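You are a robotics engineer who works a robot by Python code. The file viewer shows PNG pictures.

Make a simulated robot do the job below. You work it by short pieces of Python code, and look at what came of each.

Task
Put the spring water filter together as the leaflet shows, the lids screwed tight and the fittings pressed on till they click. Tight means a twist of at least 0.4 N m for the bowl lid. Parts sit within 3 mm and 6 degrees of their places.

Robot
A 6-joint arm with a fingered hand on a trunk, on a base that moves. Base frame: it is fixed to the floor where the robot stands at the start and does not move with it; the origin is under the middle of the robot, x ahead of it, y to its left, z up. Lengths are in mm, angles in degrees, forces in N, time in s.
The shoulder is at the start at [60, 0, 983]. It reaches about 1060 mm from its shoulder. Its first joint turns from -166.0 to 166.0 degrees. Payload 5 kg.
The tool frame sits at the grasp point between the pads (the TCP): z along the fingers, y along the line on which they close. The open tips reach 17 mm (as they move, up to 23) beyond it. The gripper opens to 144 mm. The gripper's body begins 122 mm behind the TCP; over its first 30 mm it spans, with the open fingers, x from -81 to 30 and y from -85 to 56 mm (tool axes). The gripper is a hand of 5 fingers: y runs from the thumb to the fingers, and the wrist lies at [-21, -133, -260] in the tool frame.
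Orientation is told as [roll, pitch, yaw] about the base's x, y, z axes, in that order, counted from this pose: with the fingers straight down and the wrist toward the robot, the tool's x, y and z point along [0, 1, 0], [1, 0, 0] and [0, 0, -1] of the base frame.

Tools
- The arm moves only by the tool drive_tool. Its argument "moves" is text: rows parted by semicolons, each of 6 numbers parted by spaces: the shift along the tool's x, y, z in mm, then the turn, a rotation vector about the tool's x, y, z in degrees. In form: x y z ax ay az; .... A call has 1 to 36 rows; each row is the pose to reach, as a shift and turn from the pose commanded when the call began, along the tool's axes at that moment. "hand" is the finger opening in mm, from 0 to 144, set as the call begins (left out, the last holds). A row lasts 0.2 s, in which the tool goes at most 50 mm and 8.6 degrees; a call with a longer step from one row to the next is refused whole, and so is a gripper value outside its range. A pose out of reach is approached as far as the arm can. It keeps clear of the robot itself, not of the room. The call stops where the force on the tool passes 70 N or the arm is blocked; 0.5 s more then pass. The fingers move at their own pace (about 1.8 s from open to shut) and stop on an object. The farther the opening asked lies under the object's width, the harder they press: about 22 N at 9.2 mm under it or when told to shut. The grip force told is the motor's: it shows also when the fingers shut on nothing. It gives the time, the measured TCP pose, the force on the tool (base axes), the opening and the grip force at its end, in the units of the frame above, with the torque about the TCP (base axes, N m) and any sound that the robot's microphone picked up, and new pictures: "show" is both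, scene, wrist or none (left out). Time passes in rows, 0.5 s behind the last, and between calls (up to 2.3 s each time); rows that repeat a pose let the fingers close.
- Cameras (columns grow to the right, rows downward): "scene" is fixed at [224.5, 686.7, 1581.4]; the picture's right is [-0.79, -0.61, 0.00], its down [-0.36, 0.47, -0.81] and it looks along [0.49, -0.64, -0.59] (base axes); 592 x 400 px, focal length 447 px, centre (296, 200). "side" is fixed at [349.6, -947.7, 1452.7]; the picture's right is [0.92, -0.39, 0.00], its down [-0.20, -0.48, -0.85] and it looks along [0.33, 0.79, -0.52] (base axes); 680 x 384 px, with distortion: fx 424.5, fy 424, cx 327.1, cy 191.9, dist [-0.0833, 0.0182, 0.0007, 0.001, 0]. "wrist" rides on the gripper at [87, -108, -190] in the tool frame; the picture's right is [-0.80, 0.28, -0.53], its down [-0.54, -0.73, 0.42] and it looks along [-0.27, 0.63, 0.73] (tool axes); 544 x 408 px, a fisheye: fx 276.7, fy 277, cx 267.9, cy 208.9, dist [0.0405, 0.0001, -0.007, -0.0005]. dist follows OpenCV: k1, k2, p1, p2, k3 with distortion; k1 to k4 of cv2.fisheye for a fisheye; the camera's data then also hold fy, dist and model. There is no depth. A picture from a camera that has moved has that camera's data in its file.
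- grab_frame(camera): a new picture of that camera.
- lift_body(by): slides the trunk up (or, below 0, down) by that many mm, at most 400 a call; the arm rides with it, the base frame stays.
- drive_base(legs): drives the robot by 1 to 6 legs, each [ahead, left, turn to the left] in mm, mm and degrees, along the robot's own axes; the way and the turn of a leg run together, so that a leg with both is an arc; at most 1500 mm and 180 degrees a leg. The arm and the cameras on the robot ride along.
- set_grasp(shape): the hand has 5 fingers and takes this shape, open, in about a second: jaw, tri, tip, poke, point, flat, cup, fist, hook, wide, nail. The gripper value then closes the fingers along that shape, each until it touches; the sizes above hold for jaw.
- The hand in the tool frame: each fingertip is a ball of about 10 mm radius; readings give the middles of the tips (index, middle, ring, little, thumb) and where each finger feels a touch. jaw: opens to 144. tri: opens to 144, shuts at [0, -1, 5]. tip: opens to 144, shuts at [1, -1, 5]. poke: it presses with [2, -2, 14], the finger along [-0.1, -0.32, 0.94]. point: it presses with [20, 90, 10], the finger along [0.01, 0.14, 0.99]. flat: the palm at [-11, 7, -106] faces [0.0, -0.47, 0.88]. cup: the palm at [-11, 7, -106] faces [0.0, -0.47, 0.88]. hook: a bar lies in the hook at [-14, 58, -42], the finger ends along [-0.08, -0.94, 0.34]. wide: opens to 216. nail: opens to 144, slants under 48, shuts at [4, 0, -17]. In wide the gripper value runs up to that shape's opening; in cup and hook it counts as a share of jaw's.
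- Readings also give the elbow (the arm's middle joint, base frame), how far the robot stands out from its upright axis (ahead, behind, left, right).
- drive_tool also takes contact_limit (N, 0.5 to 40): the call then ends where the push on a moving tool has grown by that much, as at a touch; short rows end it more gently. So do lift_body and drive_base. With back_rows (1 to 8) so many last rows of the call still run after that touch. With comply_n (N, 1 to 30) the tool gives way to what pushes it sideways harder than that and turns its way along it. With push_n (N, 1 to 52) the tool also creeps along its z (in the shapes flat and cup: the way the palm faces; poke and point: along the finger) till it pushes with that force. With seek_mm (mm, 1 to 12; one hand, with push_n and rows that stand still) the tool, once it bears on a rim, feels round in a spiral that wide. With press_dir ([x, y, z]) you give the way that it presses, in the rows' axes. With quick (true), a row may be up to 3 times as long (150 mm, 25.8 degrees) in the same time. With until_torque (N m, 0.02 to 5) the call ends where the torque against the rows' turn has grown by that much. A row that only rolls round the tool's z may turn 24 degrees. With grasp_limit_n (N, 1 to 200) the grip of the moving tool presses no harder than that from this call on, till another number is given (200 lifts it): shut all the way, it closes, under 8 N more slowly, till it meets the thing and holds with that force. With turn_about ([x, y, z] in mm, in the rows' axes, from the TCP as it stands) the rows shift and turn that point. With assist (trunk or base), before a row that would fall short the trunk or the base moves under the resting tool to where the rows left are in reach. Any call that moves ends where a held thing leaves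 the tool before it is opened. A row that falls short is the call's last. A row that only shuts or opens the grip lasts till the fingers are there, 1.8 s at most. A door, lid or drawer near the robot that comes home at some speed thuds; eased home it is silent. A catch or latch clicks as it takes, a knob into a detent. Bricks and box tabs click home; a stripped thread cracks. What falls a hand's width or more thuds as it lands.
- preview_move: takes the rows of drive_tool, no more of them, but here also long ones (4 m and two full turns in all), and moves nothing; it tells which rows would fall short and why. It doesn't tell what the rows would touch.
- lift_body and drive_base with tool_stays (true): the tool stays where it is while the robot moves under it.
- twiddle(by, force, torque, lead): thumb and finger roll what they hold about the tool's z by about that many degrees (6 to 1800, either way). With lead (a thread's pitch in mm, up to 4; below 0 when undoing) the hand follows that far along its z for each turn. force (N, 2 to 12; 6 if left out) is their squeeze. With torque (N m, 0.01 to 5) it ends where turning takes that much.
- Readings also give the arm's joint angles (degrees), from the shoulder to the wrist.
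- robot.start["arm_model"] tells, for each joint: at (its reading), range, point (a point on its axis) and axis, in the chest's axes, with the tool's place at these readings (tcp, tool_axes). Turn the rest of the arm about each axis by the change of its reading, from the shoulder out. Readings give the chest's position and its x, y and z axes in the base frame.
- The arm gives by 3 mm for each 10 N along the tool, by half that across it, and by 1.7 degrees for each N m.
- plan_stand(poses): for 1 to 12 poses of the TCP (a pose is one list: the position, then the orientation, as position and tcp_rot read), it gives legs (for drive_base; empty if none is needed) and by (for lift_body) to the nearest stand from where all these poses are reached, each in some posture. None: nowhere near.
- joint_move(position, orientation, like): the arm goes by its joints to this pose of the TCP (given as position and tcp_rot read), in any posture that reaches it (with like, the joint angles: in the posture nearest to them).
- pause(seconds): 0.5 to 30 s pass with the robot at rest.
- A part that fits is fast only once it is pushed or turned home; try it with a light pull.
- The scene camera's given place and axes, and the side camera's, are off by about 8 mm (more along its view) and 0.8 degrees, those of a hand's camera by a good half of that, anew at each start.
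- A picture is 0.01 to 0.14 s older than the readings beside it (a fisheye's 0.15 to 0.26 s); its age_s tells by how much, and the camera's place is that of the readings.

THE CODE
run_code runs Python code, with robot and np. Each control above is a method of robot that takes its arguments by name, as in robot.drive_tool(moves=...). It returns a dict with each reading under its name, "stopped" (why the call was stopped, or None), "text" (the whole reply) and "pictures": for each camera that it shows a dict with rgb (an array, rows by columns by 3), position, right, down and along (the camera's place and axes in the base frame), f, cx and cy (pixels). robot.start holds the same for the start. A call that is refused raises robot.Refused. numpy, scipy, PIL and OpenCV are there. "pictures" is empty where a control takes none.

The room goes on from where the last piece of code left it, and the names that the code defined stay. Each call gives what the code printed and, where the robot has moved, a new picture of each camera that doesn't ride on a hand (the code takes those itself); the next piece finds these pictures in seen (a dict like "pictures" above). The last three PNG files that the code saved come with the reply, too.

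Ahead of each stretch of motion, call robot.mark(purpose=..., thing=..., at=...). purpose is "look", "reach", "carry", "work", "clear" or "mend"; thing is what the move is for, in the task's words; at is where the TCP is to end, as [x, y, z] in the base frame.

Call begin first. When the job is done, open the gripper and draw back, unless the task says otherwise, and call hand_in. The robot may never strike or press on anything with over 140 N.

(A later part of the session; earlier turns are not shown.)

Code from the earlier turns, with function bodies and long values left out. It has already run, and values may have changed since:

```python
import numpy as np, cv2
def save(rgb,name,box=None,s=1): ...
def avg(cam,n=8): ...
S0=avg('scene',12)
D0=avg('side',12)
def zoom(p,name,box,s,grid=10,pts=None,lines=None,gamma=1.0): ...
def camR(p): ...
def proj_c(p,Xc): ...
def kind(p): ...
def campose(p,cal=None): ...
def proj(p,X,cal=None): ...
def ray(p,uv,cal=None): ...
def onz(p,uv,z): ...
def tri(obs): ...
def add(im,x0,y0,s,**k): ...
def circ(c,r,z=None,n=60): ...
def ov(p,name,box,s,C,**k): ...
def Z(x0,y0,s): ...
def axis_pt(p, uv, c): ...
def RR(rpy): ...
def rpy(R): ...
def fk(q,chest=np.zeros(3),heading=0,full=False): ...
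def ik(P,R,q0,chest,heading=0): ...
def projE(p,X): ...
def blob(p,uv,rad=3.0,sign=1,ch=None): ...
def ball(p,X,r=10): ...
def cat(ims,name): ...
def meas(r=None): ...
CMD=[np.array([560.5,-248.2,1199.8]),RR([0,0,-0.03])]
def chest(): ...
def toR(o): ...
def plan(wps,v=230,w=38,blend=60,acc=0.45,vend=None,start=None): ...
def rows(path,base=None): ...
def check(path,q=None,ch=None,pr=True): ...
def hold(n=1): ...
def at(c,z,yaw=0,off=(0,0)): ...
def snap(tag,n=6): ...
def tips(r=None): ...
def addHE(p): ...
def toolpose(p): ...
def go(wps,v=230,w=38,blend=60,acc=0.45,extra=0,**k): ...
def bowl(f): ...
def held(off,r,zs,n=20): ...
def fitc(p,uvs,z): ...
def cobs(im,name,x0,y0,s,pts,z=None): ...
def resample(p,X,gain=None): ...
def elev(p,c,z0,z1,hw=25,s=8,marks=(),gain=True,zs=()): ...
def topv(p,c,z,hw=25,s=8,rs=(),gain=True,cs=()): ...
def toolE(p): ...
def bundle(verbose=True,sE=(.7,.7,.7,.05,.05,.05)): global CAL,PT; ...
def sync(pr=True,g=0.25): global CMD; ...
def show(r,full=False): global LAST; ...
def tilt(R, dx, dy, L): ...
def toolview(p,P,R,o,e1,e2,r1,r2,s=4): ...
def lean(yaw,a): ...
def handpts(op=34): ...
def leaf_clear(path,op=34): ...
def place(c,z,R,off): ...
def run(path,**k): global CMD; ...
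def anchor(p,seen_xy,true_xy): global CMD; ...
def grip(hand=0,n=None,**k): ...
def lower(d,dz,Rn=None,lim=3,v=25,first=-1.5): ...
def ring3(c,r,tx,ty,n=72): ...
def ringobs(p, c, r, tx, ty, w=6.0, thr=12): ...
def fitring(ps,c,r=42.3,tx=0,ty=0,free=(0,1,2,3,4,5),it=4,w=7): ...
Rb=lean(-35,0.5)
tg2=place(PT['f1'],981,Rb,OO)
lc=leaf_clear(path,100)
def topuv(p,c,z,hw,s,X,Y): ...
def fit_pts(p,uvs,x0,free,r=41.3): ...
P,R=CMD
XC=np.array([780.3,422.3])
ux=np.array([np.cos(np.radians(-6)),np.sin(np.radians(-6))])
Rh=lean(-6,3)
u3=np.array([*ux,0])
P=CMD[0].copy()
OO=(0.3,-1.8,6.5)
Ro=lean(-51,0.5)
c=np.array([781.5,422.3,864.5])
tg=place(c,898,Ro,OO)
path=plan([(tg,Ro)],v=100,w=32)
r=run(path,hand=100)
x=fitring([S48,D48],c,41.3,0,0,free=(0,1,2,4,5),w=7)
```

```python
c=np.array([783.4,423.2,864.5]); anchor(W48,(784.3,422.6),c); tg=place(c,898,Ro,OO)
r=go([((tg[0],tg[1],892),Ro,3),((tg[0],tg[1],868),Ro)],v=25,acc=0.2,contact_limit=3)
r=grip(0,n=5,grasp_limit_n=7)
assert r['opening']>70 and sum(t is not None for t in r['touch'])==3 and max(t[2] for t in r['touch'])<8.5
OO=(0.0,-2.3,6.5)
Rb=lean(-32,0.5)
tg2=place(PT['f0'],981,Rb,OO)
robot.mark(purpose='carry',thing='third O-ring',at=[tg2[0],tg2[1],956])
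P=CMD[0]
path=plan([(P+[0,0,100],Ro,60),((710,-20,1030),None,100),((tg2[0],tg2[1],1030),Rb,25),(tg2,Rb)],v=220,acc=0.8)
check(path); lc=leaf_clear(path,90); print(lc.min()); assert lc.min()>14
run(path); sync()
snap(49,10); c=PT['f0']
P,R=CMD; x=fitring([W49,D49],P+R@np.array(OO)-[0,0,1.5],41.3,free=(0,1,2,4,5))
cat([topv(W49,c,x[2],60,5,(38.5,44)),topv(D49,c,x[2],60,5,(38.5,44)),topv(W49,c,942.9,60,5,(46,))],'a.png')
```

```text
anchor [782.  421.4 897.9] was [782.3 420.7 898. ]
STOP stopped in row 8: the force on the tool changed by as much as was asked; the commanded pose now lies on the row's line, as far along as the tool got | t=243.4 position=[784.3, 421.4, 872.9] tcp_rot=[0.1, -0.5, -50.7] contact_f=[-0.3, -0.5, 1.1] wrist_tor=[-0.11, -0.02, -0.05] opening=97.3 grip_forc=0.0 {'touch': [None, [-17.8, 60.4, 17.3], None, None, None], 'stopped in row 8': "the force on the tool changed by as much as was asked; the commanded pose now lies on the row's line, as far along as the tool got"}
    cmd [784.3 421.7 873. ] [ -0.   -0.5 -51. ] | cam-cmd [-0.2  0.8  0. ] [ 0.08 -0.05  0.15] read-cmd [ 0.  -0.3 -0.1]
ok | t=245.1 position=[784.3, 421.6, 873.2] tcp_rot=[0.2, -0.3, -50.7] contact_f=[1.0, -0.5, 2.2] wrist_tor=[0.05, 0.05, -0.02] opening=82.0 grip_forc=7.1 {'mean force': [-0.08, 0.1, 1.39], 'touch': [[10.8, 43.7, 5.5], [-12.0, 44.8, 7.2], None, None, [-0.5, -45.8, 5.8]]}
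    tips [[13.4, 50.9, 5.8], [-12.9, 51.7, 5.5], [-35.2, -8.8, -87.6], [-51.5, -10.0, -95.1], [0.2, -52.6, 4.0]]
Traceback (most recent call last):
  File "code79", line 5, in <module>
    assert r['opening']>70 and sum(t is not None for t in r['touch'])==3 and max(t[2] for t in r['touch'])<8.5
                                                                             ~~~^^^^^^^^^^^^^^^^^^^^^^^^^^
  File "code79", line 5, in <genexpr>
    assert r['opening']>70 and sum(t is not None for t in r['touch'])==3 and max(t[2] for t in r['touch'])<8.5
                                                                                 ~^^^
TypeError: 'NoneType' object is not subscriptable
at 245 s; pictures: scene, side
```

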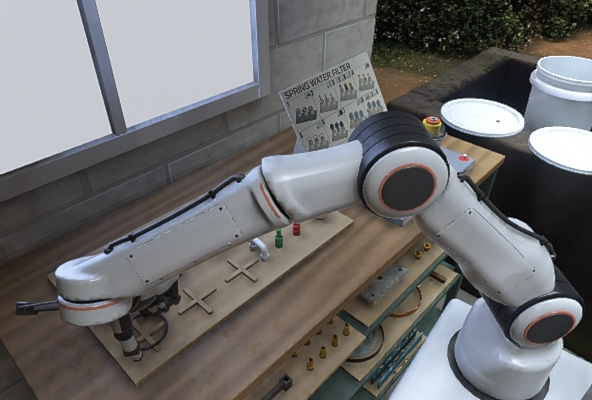

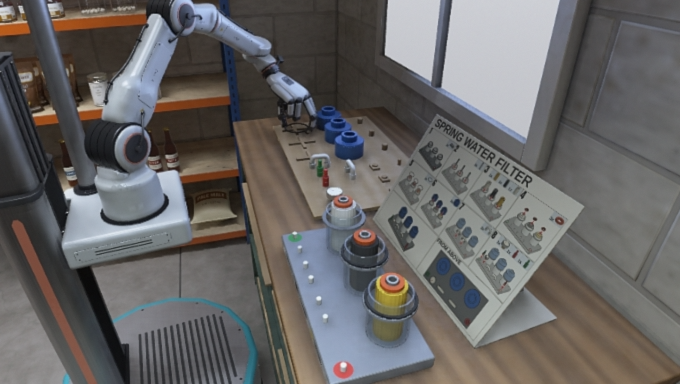

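```python
OO=(0.0,-1.0,6.5)
Rb=lean(-32,0.5)
tg2=place(PT['f0'],981,Rb,OO)
robot.mark(purpose='carry',thing='third O-ring',at=[tg2[0],tg2[1],956])
P=CMD[0]
path=plan([(P+[0,0,100],Ro,60),((710,-20,1030),None,100),((tg2[0],tg2[1],1030),Rb,25),(tg2,Rb)],v=220,acc=0.8)
check(path); lc=leaf_clear(path,90); print(lc.min()); assert lc.min()>14
run(path); sync()
snap(49,10); c=PT['f0']
P,R=CMD; x=fitring([W49,D49],P+R@np.array(OO)-[0,0,1.5],41.3,free=(0,1,2,4,5))
cat([topv(W49,c,x[2],60,5,(38.5,44)),topv(D49,c,x[2],60,5,(38.5,44)),topv(W49,c,942.9,60,5,(46,))],'a.png')
```

```text
rows 23 err 0.0 maxstep [ 7.  6.  0.  8.  9.  5. 13.] min q5 31 min q3 79 end [ 44.   1.   0. 117.   9.  31. -32.]
102.0
ok | t=251.0 position=[664.5, -269.9, 979.8] tcp_rot=[-0.1, -0.4, -32.1] contact_f=[0.2, -0.1, 0.7] wrist_tor=[0.0, 0.02, 0.01] opening=81.6 grip_forc=6.9 {'touch': [[11.4, 44.6, 5.9], [-11.1, 43.7, 5.8], None, None, [-1.3, -43.6, 4.6]]}
    cmd [ 664.3 -268.7  981. ] [  0.   -0.5 -32. ] | cam-cmd [ 1.2 -1.7 -1.2] [-0.09  0.17 -0.12] read-cmd [ 0.2 -1.2 -1.2]
ring [ 666.5 -272.2  971.3   41.3] slope deg [ 1.1 -0.2] [53, 50] med res 0.22
at 251 s; pictures: scene, side, a.png
```

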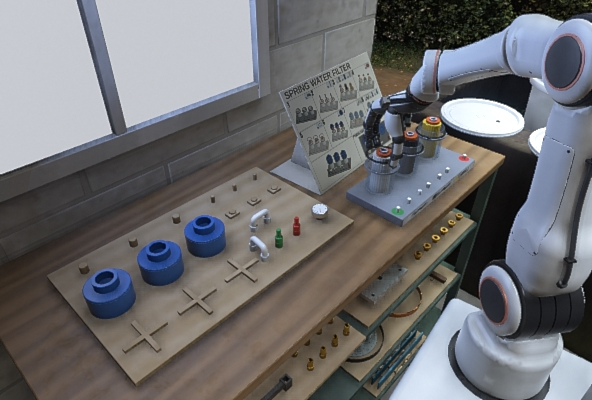

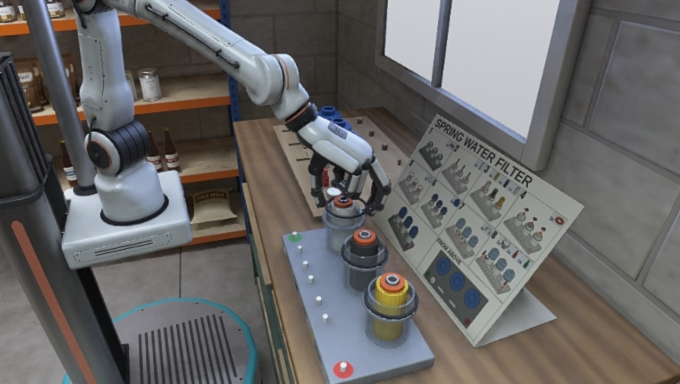

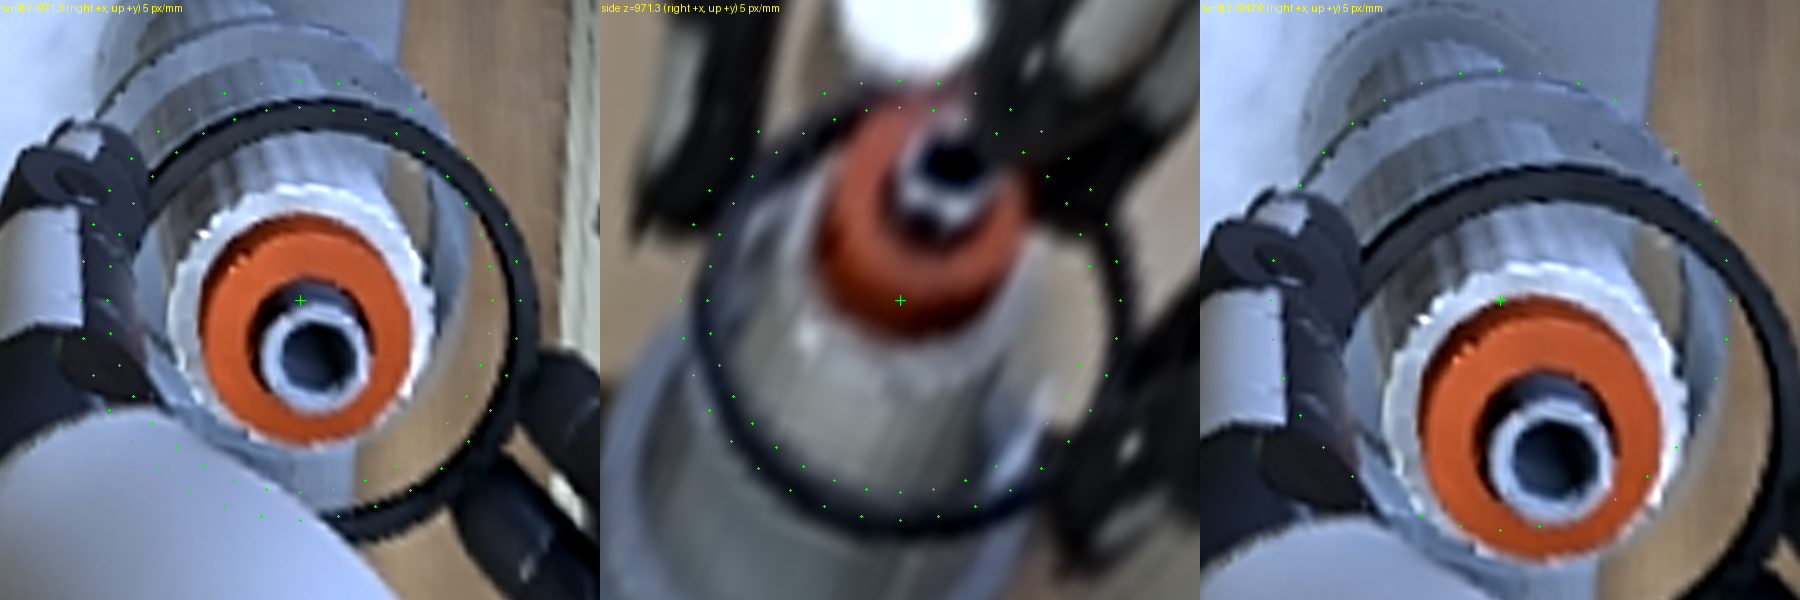

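```python
r=lower((-3.1,3.7),-27,lim=3,v=22)
snap(50,10)
cat([elev(p,c,890,1010,60,5,(37,46)) for p in (D50,S50,W50)],'a.png')
for f in ('f0','f1','f2'):
    P=np.array([*PT[f][:2],996]); out=[]
    for sg in (1,-1):
        q=np.array(LAST['joint angles'])
        for yaw in range(-40,sg*300-40,sg*5):
            q,e=ik(P,RR([0,0,yaw]),q,chest())
            if e>0.5 or q[3]<28 or abs(q[6])>163 or q[5]>152: break
        out.append((yaw-sg*5,q.round(0).tolist()))
    print(f,out)
```

```text
STOP stopped in row 11: the force on the tool changed by as much as was asked; the commanded pose now lies on the row's line, as far along as the tool got | t=253.8 position=[661.5, -266.4, 957.1] tcp_rot=[-0.1, -0.5, -32.1] contact_f=[0.3, -1.1, 1.6] wrist_tor=[-0.03, -0.05, 0.0] opening=81.0 grip_forc=7.2 {'touch': [[10.6, 44.6, 6.5], [-11.9, 44.5, 6.5], None, None, [-2.0, -42.1, 3.1]], 'stopped in row 11': "the force on the tool changed by as much as was asked; the commanded pose now lies on the row's line, as far along as the tool got"}
    cmd [ 661.4 -265.4  957. ] [ -0.05  -0.47 -32.04] | cam-cmd [-0.1 -0.2  0. ] [-0.08 -0.06 -0.13] read-cmd [ 0.1 -1.   0.1]
f0 [(70, [49.0, 34.0, 0.0, 69.0, -11.0, 121.0, -167.0]), (-190, [33.0, 41.0, 0.0, 58.0, -79.0, 156.0, 94.0])]
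f1 [(60, [58.0, 52.0, 0.0, 40.0, -20.0, 137.0, -170.0]), (-175, [39.0, 52.0, 0.0, 40.0, -93.0, 157.0, 68.0])]
f2 [(20, [66.0, 62.0, 0.0, 23.0, -2.0, 117.0, -127.0]), (-150, [45.0, 62.0, 0.0, 22.0, -87.0, 136.0, 52.0])]
at 254 s; pictures: scene, side, a.png
```

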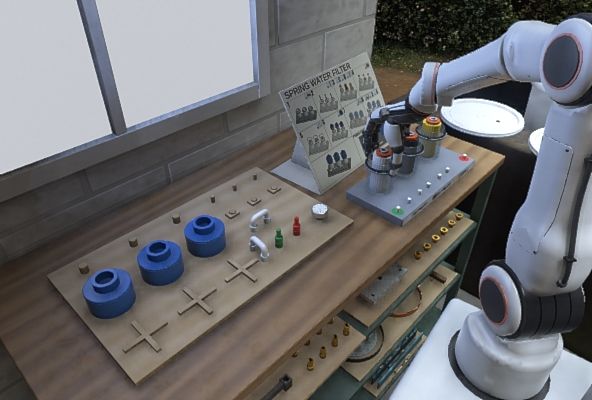

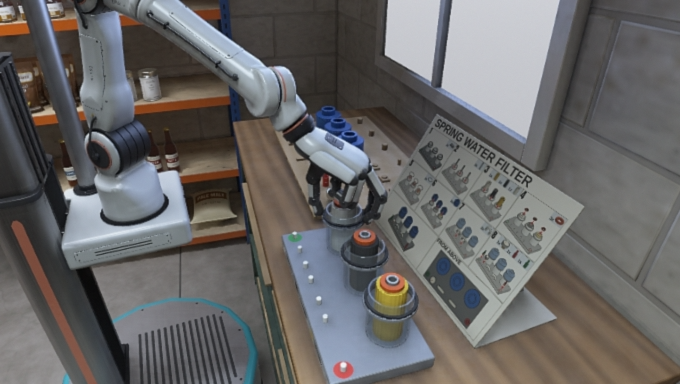

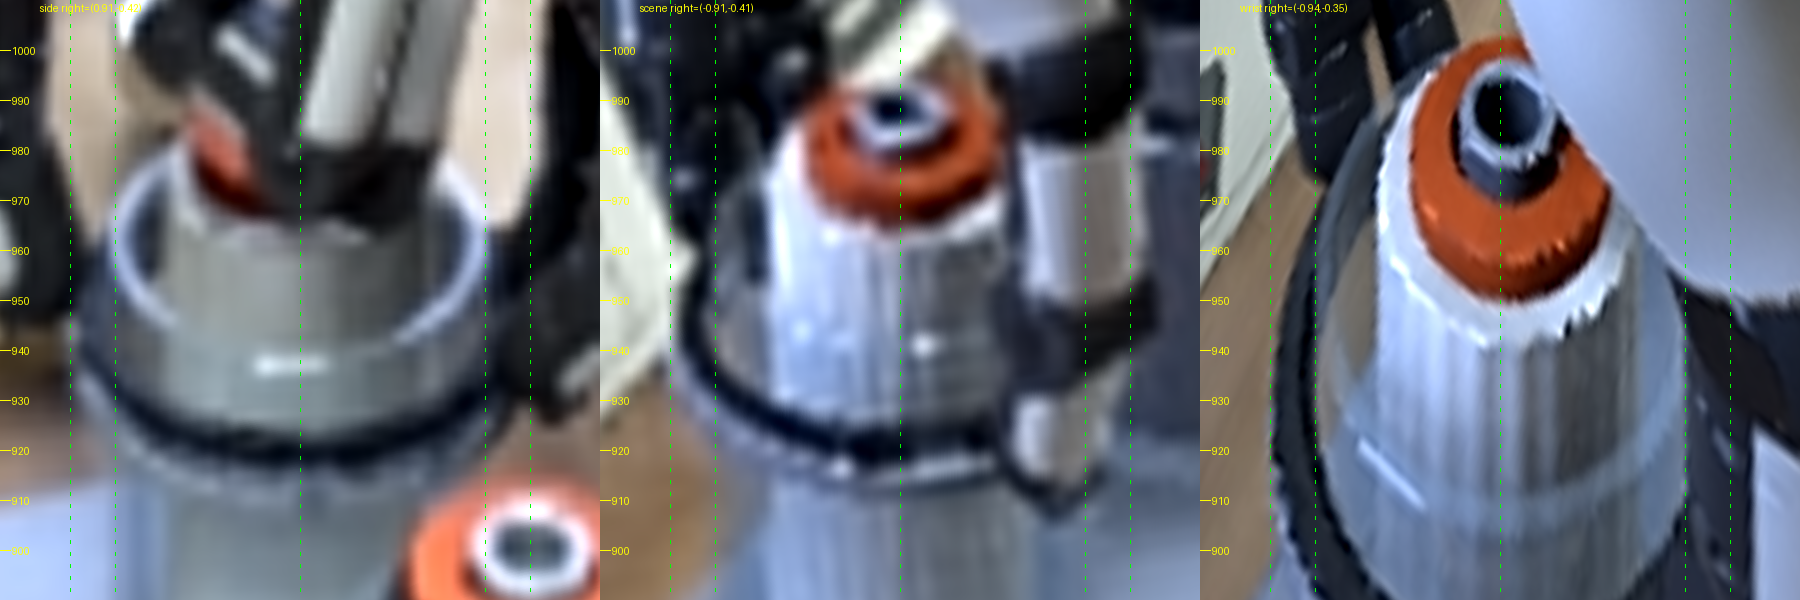

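```python
P,R=toolpose(W49)
cat([toolview(D49,P,R,(-12,0,0),(0,1,0),(0,0,1),(-110,120),(-130,30),4),toolview(D49,P,R,(0,0,0),(0,1,0),(0,0,1),(-110,120),(-130,30),4)],'c.png')
robot.mark(purpose='clear',thing='third O-ring',at=[CMD[0][0],CMD[0][1],1030])
grip(106)
LO=(0.0,-1.5,5)
Rl=lean(5,0)
tg=place(PT['l0'],940,Rl,LO)
path=plan([(CMD[0]+[0,0,80],CMD[1],35),((760,-30,1030),None,100),(tg+[0,0,55],Rl,40),(tg,Rl)],v=230)
Q=check(path); lc=leaf_clear(path,106); print(lc.min()); assert lc.min()>14
robot.mark(purpose='reach',thing='first lid',at=[tg[0],tg[1],901])
r=run(path); sync()
snap(51); c=PT['l0']
fitring([D51,S51],(*PT['f0'][:2],946),41.3,free=(2,4,5),w=5)
cat([topv(W51,c,905.5,60,6,(46,)),topv(W51,c,925,30,12,(24.5,17)),elev(D51,PT['f0'],890,1010,50,4,(37,46))],'b.png')
```

```text
ok | t=255.5 position=[661.3, -266.1, 956.8] tcp_rot=[-0.2, -0.3, -32.0] contact_f=[-0.7, -0.9, 0.0] wrist_tor=[0.01, 0.04, 0.01] opening=105.2 grip_forc=0.0 {'mean force': [0.26, -0.28, 0.27]}
    tips [[13.3, 62.9, 5.9], [-12.7, 62.4, 5.7], [-34.8, -9.6, -80.9], [-52.8, -12.0, -89.6], [-1.2, -65.3, 4.5]]
rows 16 err 0.0 maxstep [5. 4. 0. 4. 5. 6. 3.] min q5 26 min q3 100 end [ -6.  18.   0. 102.  -9.  27.  -4.]
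78.0
ok | t=259.7 position=[880.3, 172.4, 940.9] tcp_rot=[-0.2, -0.1, 4.9] contact_f=[0.3, 0.7, -0.4] wrist_tor=[0.01, -0.01, 0.04] opening=105.2 grip_forc=0.0 {}
    cmd [880.7 171.  940. ] [0. 0. 5.] | cam-cmd [0.3 1.  2.6] [-0.08 -0.14  0.06] read-cmd [-0.4  1.4  0.9]
ring [ 663.5 -268.2  945.9   41.3] slope deg [ 0.1 -0.2] [35, 53] med res 0.15
at 260 s; pictures: scene, side, c.png, b.png
```

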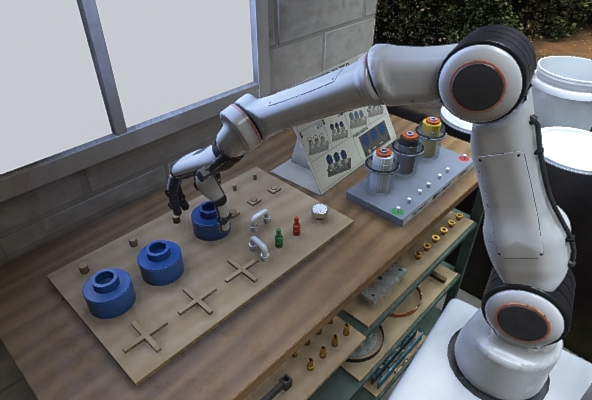

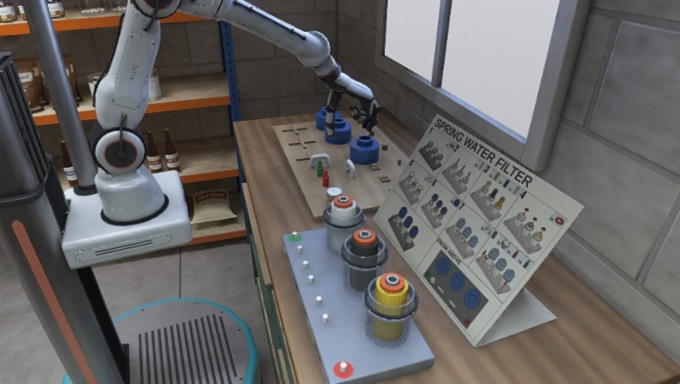

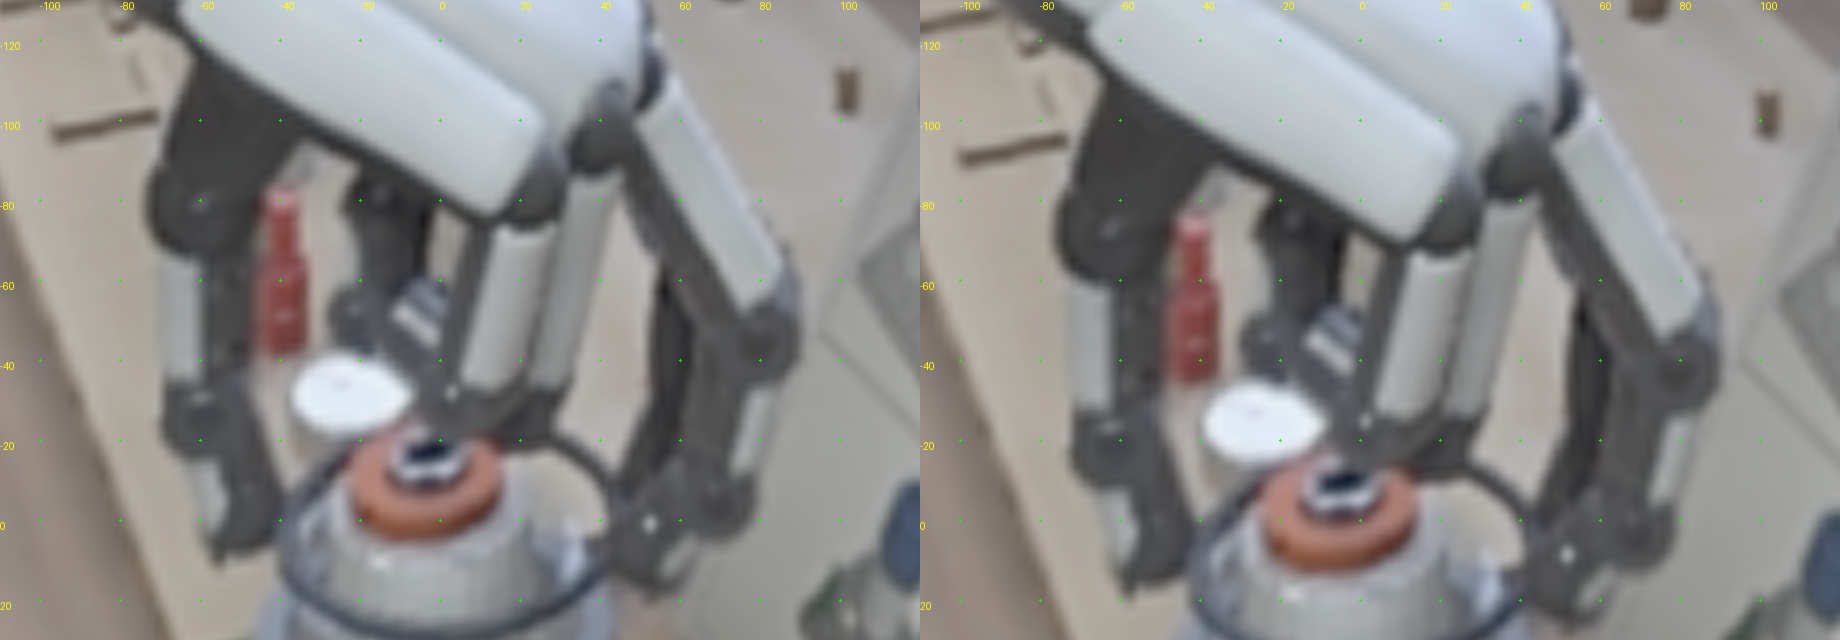

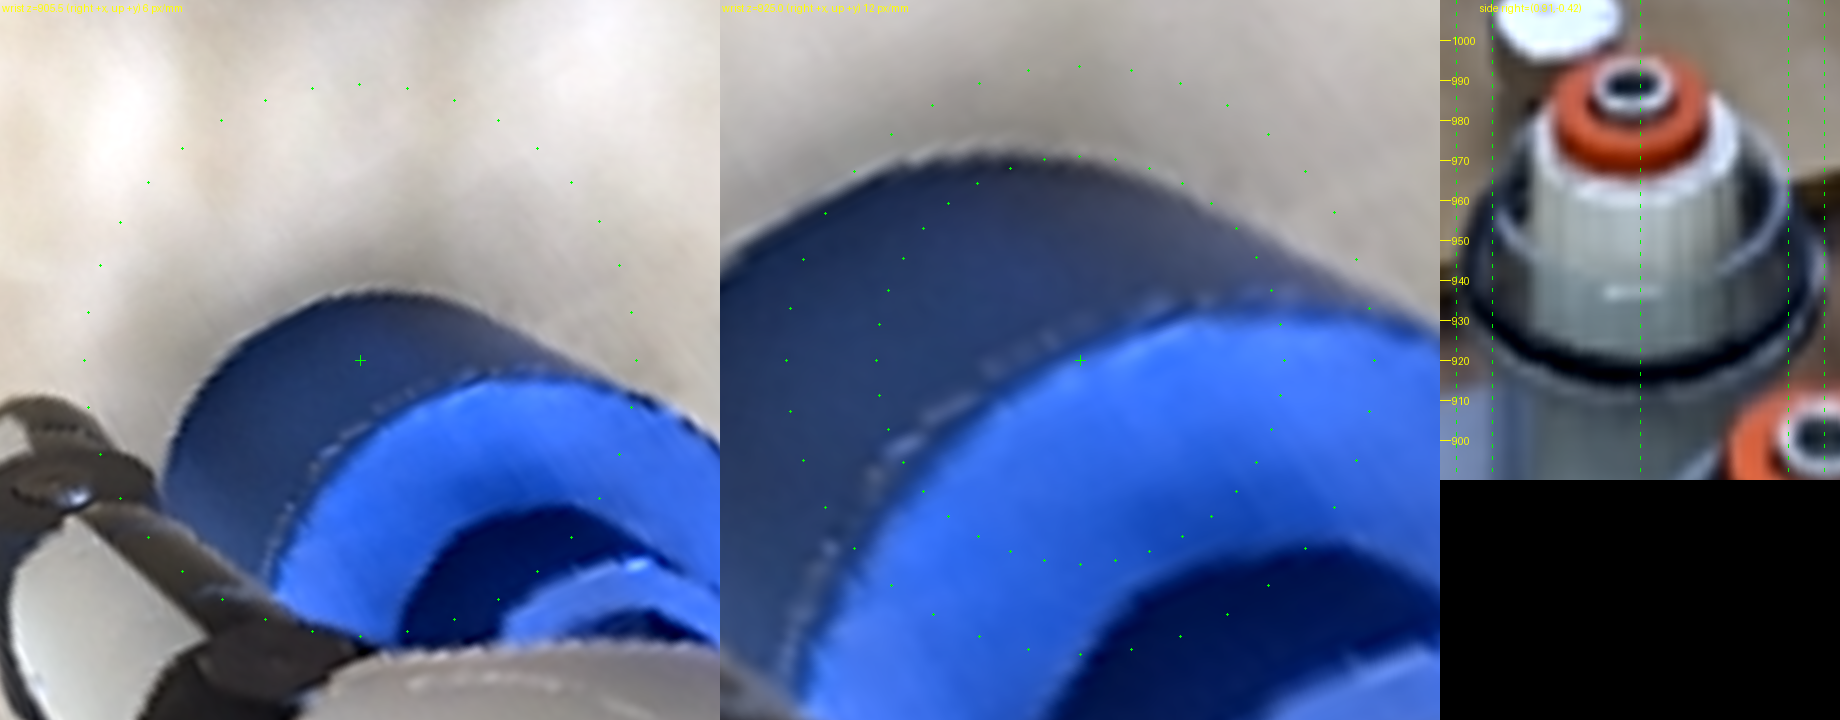

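```python
import inspect
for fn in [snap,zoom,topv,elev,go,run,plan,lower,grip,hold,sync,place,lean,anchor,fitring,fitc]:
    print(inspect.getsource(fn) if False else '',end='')
snap(52,6)
from PIL import Image
print(type(S52), S52.keys())
Image.fromarray(np.clip(S52['rgb'],0,255).astype(np.uint8)).resize((1184,800),Image.LANCZOS).save('a.png')
Image.fromarray(np.clip(D52['rgb'],0,255).astype(np.uint8)).resize((1360,768),Image.LANCZOS).save('b.png')
Image.fromarray(np.clip(W52['rgb'],0,255).astype(np.uint8)).resize((1088,816),Image.LANCZOS).save('c.png')
```

```text
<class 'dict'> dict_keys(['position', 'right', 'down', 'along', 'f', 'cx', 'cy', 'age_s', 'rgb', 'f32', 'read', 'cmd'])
at 260 s; pictures: a.png, b.png, c.png
```

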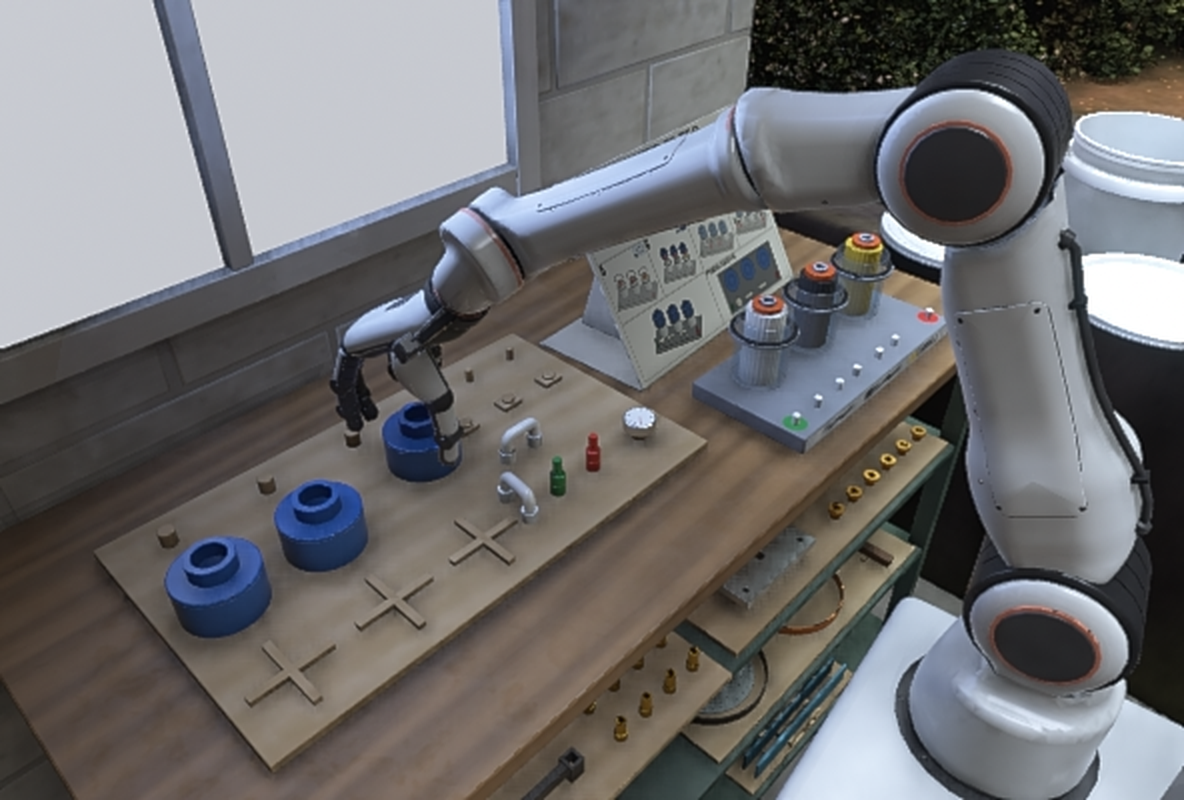

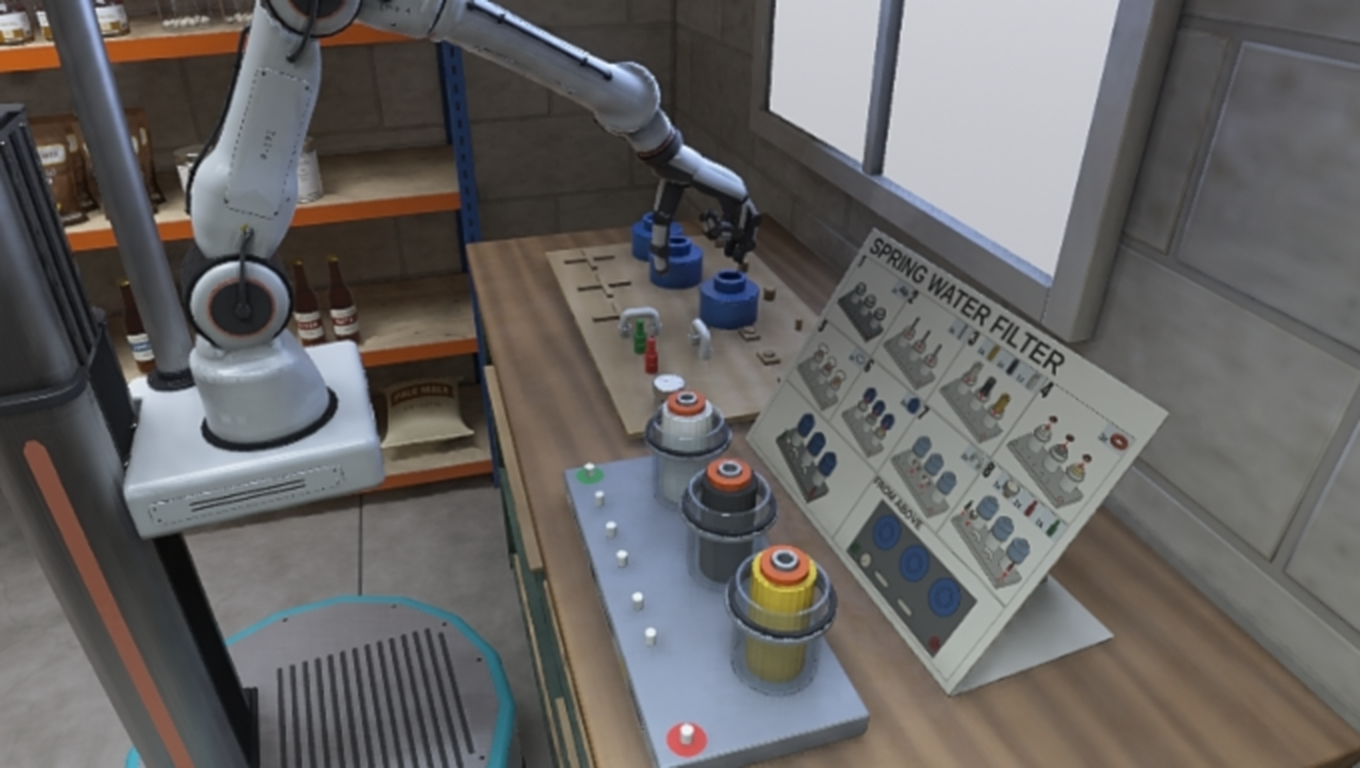

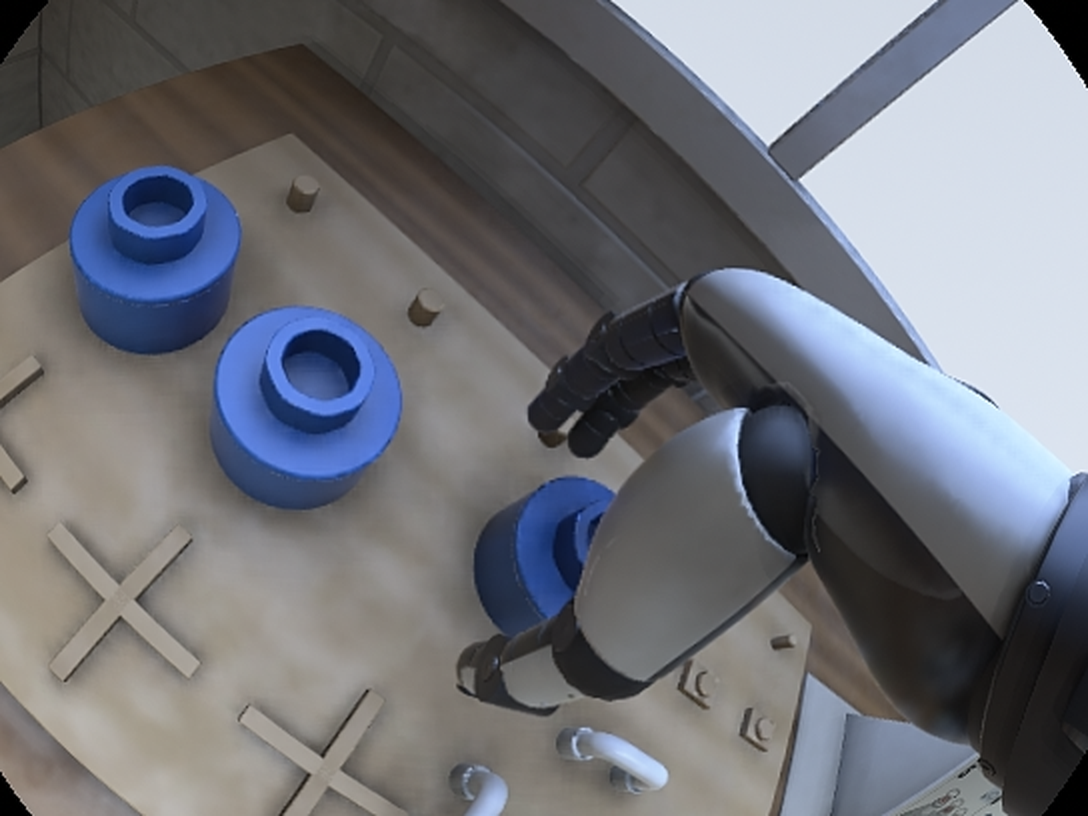

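```python
from PIL import ImageDraw
from scipy import ndimage as ndi, optimize as opt
def bluemask(p):
    im=np.asarray(p.get('f32',p['rgb']),float)
    r,g,b=im[...,0],im[...,1],im[...,2]
    return np.clip(((b-r)/(b+r+10)-0.12)/0.25,0,1)
def lidC(c,z0,tx=0,ty=0):
    C=[]
    for r,z in [(46,0),(46,50.7),(24.5,50.7),(24.5,70.2)]:
        P=np.array(circ((c[0],c[1]),r,z0+z,n=72))
        C.append(P)
    return C
def drawC(p,box,s,Cs,col=(255,255,0),pj=None):
    pj=pj or proj
    im=Image.fromarray(np.clip(p.get('f32',p['rgb']),0,255).astype(np.uint8)).crop(box).resize(((box[2]-box[0])*s,(box[3]-box[1])*s),Image.BICUBIC)
    d=ImageDraw.Draw(im)
    for C in Cs:
        uv=np.array([pj(p,X) for X in C]).reshape(-1,2)
        uv=(uv-np.array(box[:2])+0.5)*s
        for u,v in uv: d.ellipse([u-0.8,v-0.8,u+0.8,v+0.8],fill=col)
    return im
def catI(ims,name):
    W=sum(i.width for i in ims);H=max(i.height for i in ims)
    o=Image.new('RGB',(W,H));x=0
    for i in ims: o.paste(i,(x,0));x+=i.width
    o.save(name)
print(np.array(circ((0,0),1,5,n=4)))
print(proj(S52,np.array([909,122,905.])),proj(D52,np.array([909,122,905.])))
c=(909,122)
catI([drawC(S52,(175,185,255,255),10,lidC(c,854.8)),drawC(D52,(335,120,400,180),12,lidC(c,854.8))],'a.png')
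catI([drawC(S0,(150,195,240,275),9,lidC(PT['l0'],854.8)),drawC(D0,(315,110,390,175),11,lidC(PT['l0'],854.8))],'b.png')
drawC(W52,(20,70,340,340),4,lidC(c,854.8)+lidC(PT['l1'],854.8)+lidC(PT['l2'],854.8)).save('c.png')
```

```text
[[ 1.  0.  5.]
 [ 0.  1.  5.]
 [-1.  0.  5.]
 [-0. -1.  5.]]
[[210.27 212.77]] [[364.33 143.75]]
at 260 s; pictures: a.png, b.png, c.png
```

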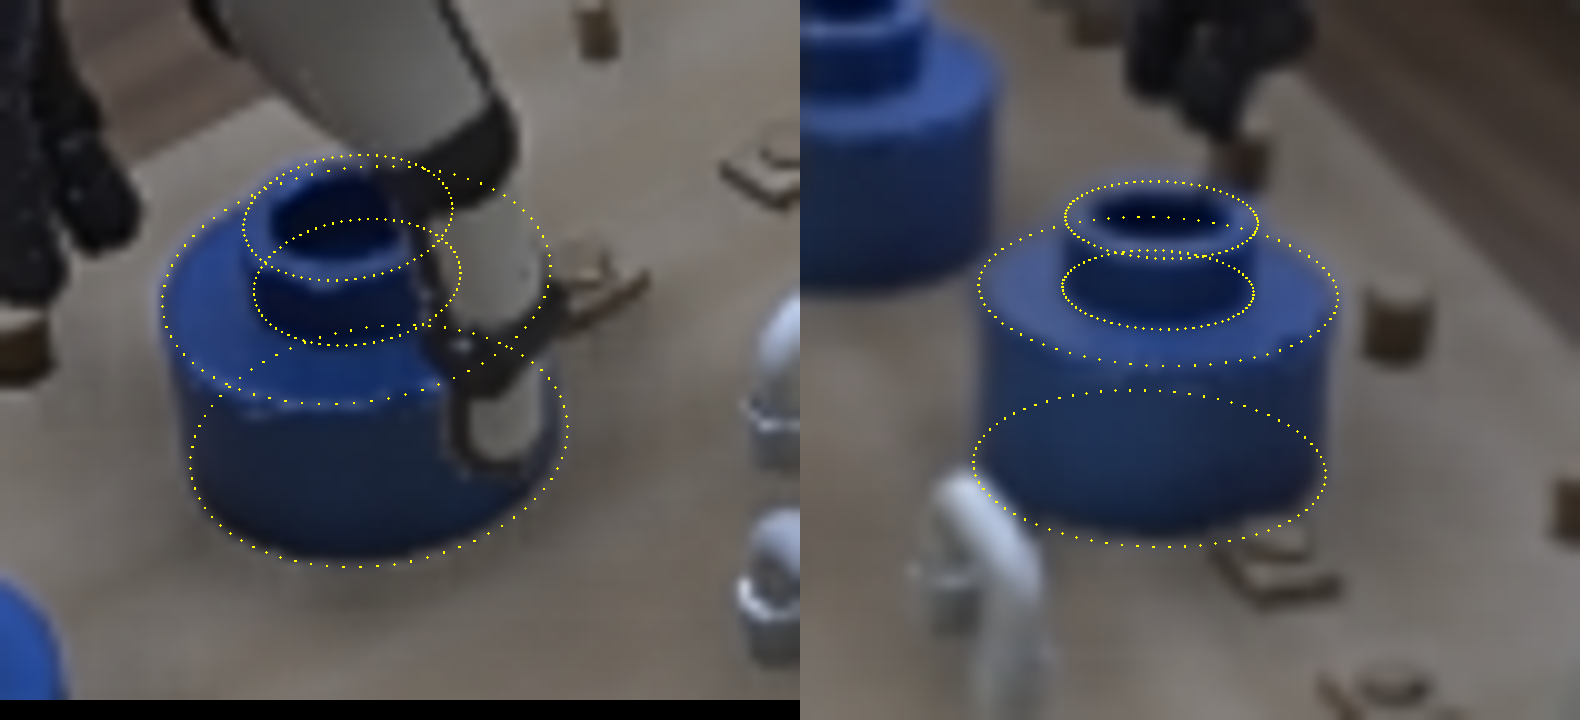

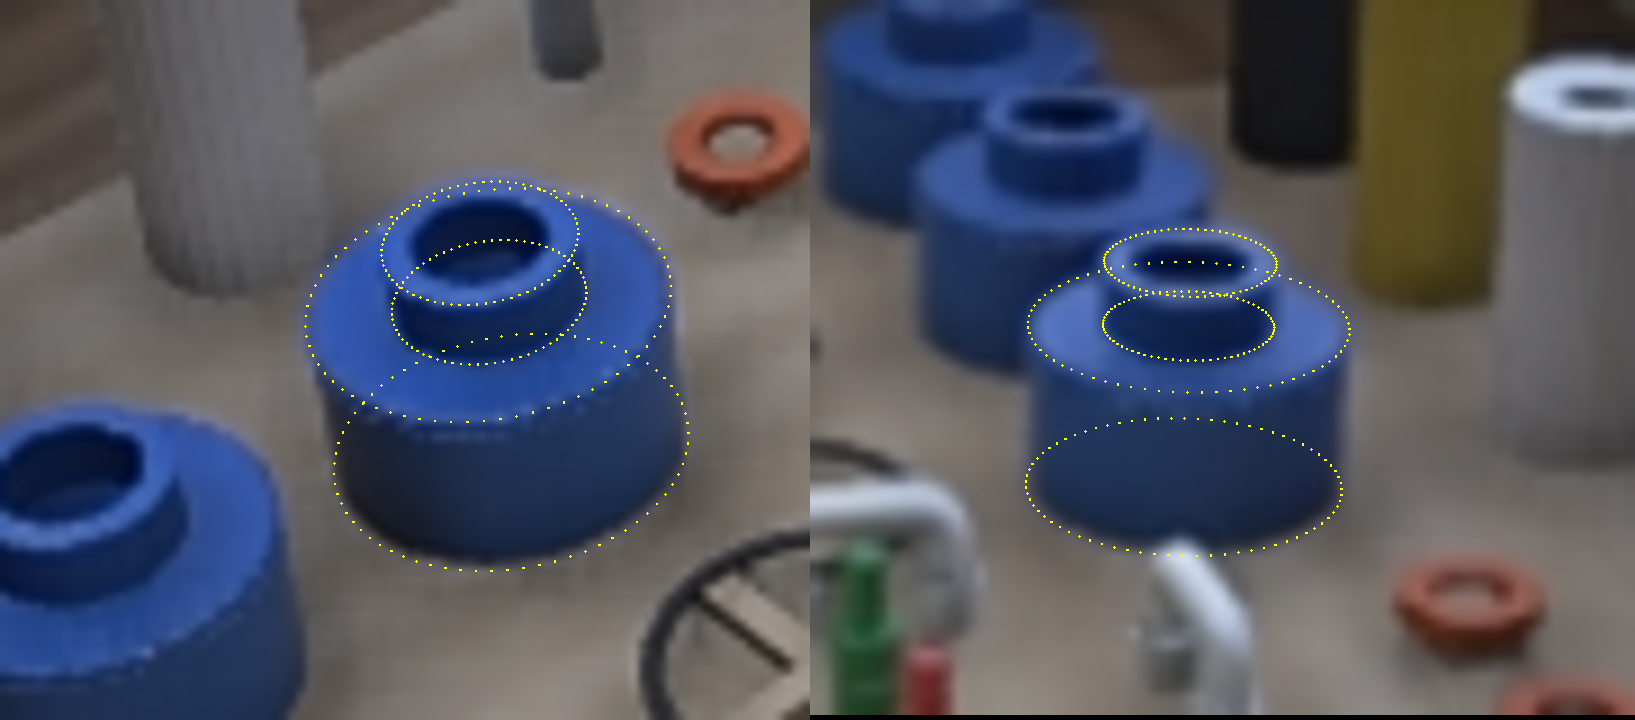

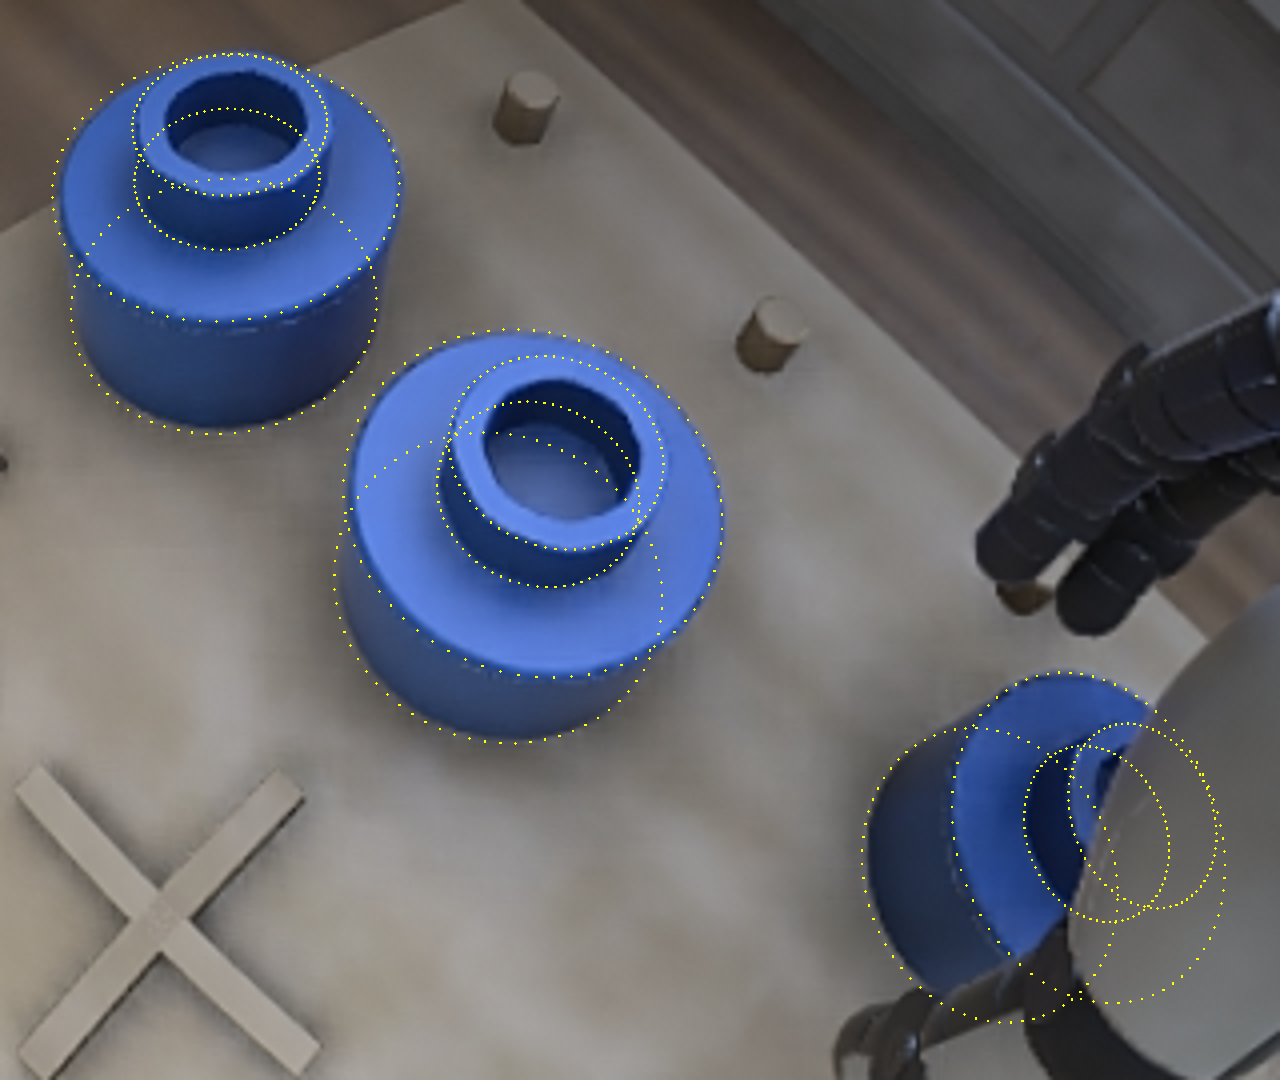

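```python
PT['l0']=np.array([909.,122.,PT['l0'][2] if len(PT['l0'])>2 else 925])
LO=np.array([0,-1.5,5.])
R=lean(10,0)
Pg=place(PT['l0'][:2],897.5,R,LO); print(Pg, rpy(R))
path=plan([(Pg+[0,0,30],R),(Pg,R)],v=110,blend=14)
for p in path: print(np.round(p[0],1),np.round(rpy(p[1]),1))
check(path)
# turning range at f0
for f,y0,y1 in [('f0',70,-190),('f1',50,-175),('f2',20,-150)]:
    q=None
    ys=np.arange(y0,y1-1,-10)
    pa=[(place(PT[f][:2],994,lean(y,0),LO),lean(y,0)) for y in ys]
    print(f); 
    out=check(pa)
```

```text
[910.48 122.26 897.5 ] [ 0.  0. 10.]
[882.7 168.  939.6] [-0.  -0.   5.4]
[888.7 158.  936.9] [-0.  -0.   6.4]
[897.6 143.4 933.1] [-0. -0.  8.]
[906.5 128.7 928.3] [-0.  -0.   9.5]
[910.5 122.3 913.4] [ 0.  0. 10.]
[910.5 122.3 901.5] [ 0.  0. 10.]
[910.5 122.3 897.5] [ 0.  0. 10.]
rows 7 err 0.0 maxstep [2. 2. 0. 2. 5. 2. 8.] min q5 25 min q3 97 end [  0.  25.   0.  98.  11.  25. -31.]
f0
rows 27 err 0.0 maxstep [ 56.  15.   0.  30.  17.  89. 158.] min q5 27 min q3 61 end [ 32.  40.   0.  61. -76. 150.  94.]
f1
rows 23 err 0.0 maxstep [ 66.  26.   0.  48.  15.  89. 146.] min q5 27 min q3 50 end [ 38.  46.   0.  50. -81. 138.  76.]
f2
rows 18 err 0.0 maxstep [ 73.  38.   0.  68.  13.  80. 117.] min q5 27 min q3 34 end [ 45.  55.   0.  34. -79. 123.  59.]
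at 260 s; pictures: none, as the robot has not moved
```

```python
np.set_printoptions(suppress=True,linewidth=160)
for f,y0,y1 in [('f0',70,-190),('f1',50,-180),('f2',20,-160)]:
    ys=np.arange(y0,y1-1,-10)
    pa=[(place(PT[f][:2],997,lean(y,0),LO),lean(y,0)) for y in ys]
    pre=plan([((800,0,1090),20),(pa[0][0]+[0,0,60],pa[0][1])],v=240)
    Q=check(pre+pa,pr=False)[len(pre)+1:]
    print(f)
    for y,q in zip(ys,Q): print(y,q[[0,1,3,4,5,6]].round(0))
```

```text
f0
70 [  50.   32.   72.   -8.  117. -162.]
60 [  51.   29.   77.   -0.  108. -151.]
50 [  52.   26.   82.    6.   99. -141.]
40 [  53.   22.   88.   11.   91. -131.]
30 [  53.   18.   93.   16.   82. -121.]
20 [  53.   15.   98.   20.   73. -111.]
10 [  52.   11.  102.   23.   64. -100.]
0 [ 51.   8. 106.  24.  56. -88.]
-10 [ 49.   5. 110.  23.  48. -74.]
-20 [ 47.   3. 113.  19.  40. -57.]
-30 [ 44.   1. 115.   9.  35. -36.]
-40 [ 42.  -0. 116.  -6.  32. -11.]
-50 [ 38.  -1. 116. -23.  34.  14.]
-60 [ 35.  -0. 115. -37.  39.  34.]
-70 [ 32.   1. 114. -47.  46.  48.]
-80 [ 30.   3. 112. -54.  54.  59.]
-90 [ 28.   6. 109. -58.  63.  66.]
-100 [ 26.   9. 105. -61.  72.  72.]
-110 [ 26.  12. 101. -63.  81.  77.]
-120 [ 25.  16.  96. -65.  90.  81.]
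-130 [ 25.  20.  91. -66.  99.  84.]
-140 [ 26.  23.  86. -68. 108.  86.]
-150 [ 26.  27.  80. -69. 116.  88.]
-160 [ 27.  30.  75. -71. 125.  90.]
-170 [ 29.  34.  70. -72. 134.  92.]
-180 [ 30.  37.  65. -75. 142.  93.]
-190 [ 32.  40.  61. -77. 151.  93.]
f1
50 [  59.   44.   54.   -5.  117. -149.]
40 [  60.   39.   61.    3.  106. -138.]
30 [  61.   35.   69.    9.   96. -127.]
20 [  61.   30.   75.   14.   86. -117.]
10 [  61.   26.   81.   18.   76. -107.]
0 [ 60.  23.  87.  20.  67. -96.]
-10 [ 59.  19.  91.  21.  58. -84.]
-20 [ 57.  16.  95.  20.  49. -70.]
-30 [ 55.  14.  98.  15.  42. -53.]
-40 [ 53.  12. 101.   6.  37. -33.]
-50 [ 51.  11. 102.  -8.  35. -10.]
-60 [ 48.  11. 102. -23.  36.  13.]
-70 [ 45.  12. 101. -36.  41.  31.]
-80 [ 43.  13. 100. -46.  48.  45.]
-90 [ 41.  15.  97. -53.  56.  55.]
-100 [ 39.  18.  94. -57.  66.  62.]
-110 [ 38.  21.  89. -61.  75.  68.]
-120 [ 37.  24.  84. -64.  85.  72.]
-130 [ 36.  28.  79. -66.  94.  75.]
-140 [ 36.  32.  72. -69. 104.  77.]
-150 [ 37.  37.  65. -72. 115.  78.]
-160 [ 37.  41.  58. -76. 126.  77.]
-170 [ 38.  46.  50. -81. 139.  75.]
-180 [ 39.  52.  40. -92. 156.  68.]
f2
20 [  66.   56.   33.    3.  108. -121.]
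10 [  67.   48.   47.    9.   93. -110.]
0 [ 66.  42.  57.  13.  82. -99.]
-10 [ 66.  37.  64.  15.  71. -88.]
-20 [ 64.  34.  70.  15.  62. -75.]
-30 [ 63.  30.  75.  13.  53. -61.]
-40 [ 61.  28.  79.   8.  46. -45.]
-50 [ 59.  26.  81.  -1.  42. -26.]
-60 [ 57.  26.  82. -14.  41.  -6.]
-70 [ 55.  26.  82. -26.  43.  13.]
-80 [ 53.  26.  81. -37.  48.  29.]
-90 [ 51.  28.  79. -46.  55.  41.]
-100 [ 49.  30.  75. -52.  64.  49.]
-110 [ 47.  33.  70. -58.  74.  56.]
-120 [ 46.  37.  64. -62.  84.  60.]
-130 [ 46.  42.  57. -66.  95.  62.]
-140 [ 45.  48.  47. -71. 108.  62.]
-150 [ 45.  56.  34. -79. 124.  58.]
-160 [ 46.  68.  12. -95. 146.  45.]
at 260 s; pictures: none, as the robot has not moved
```

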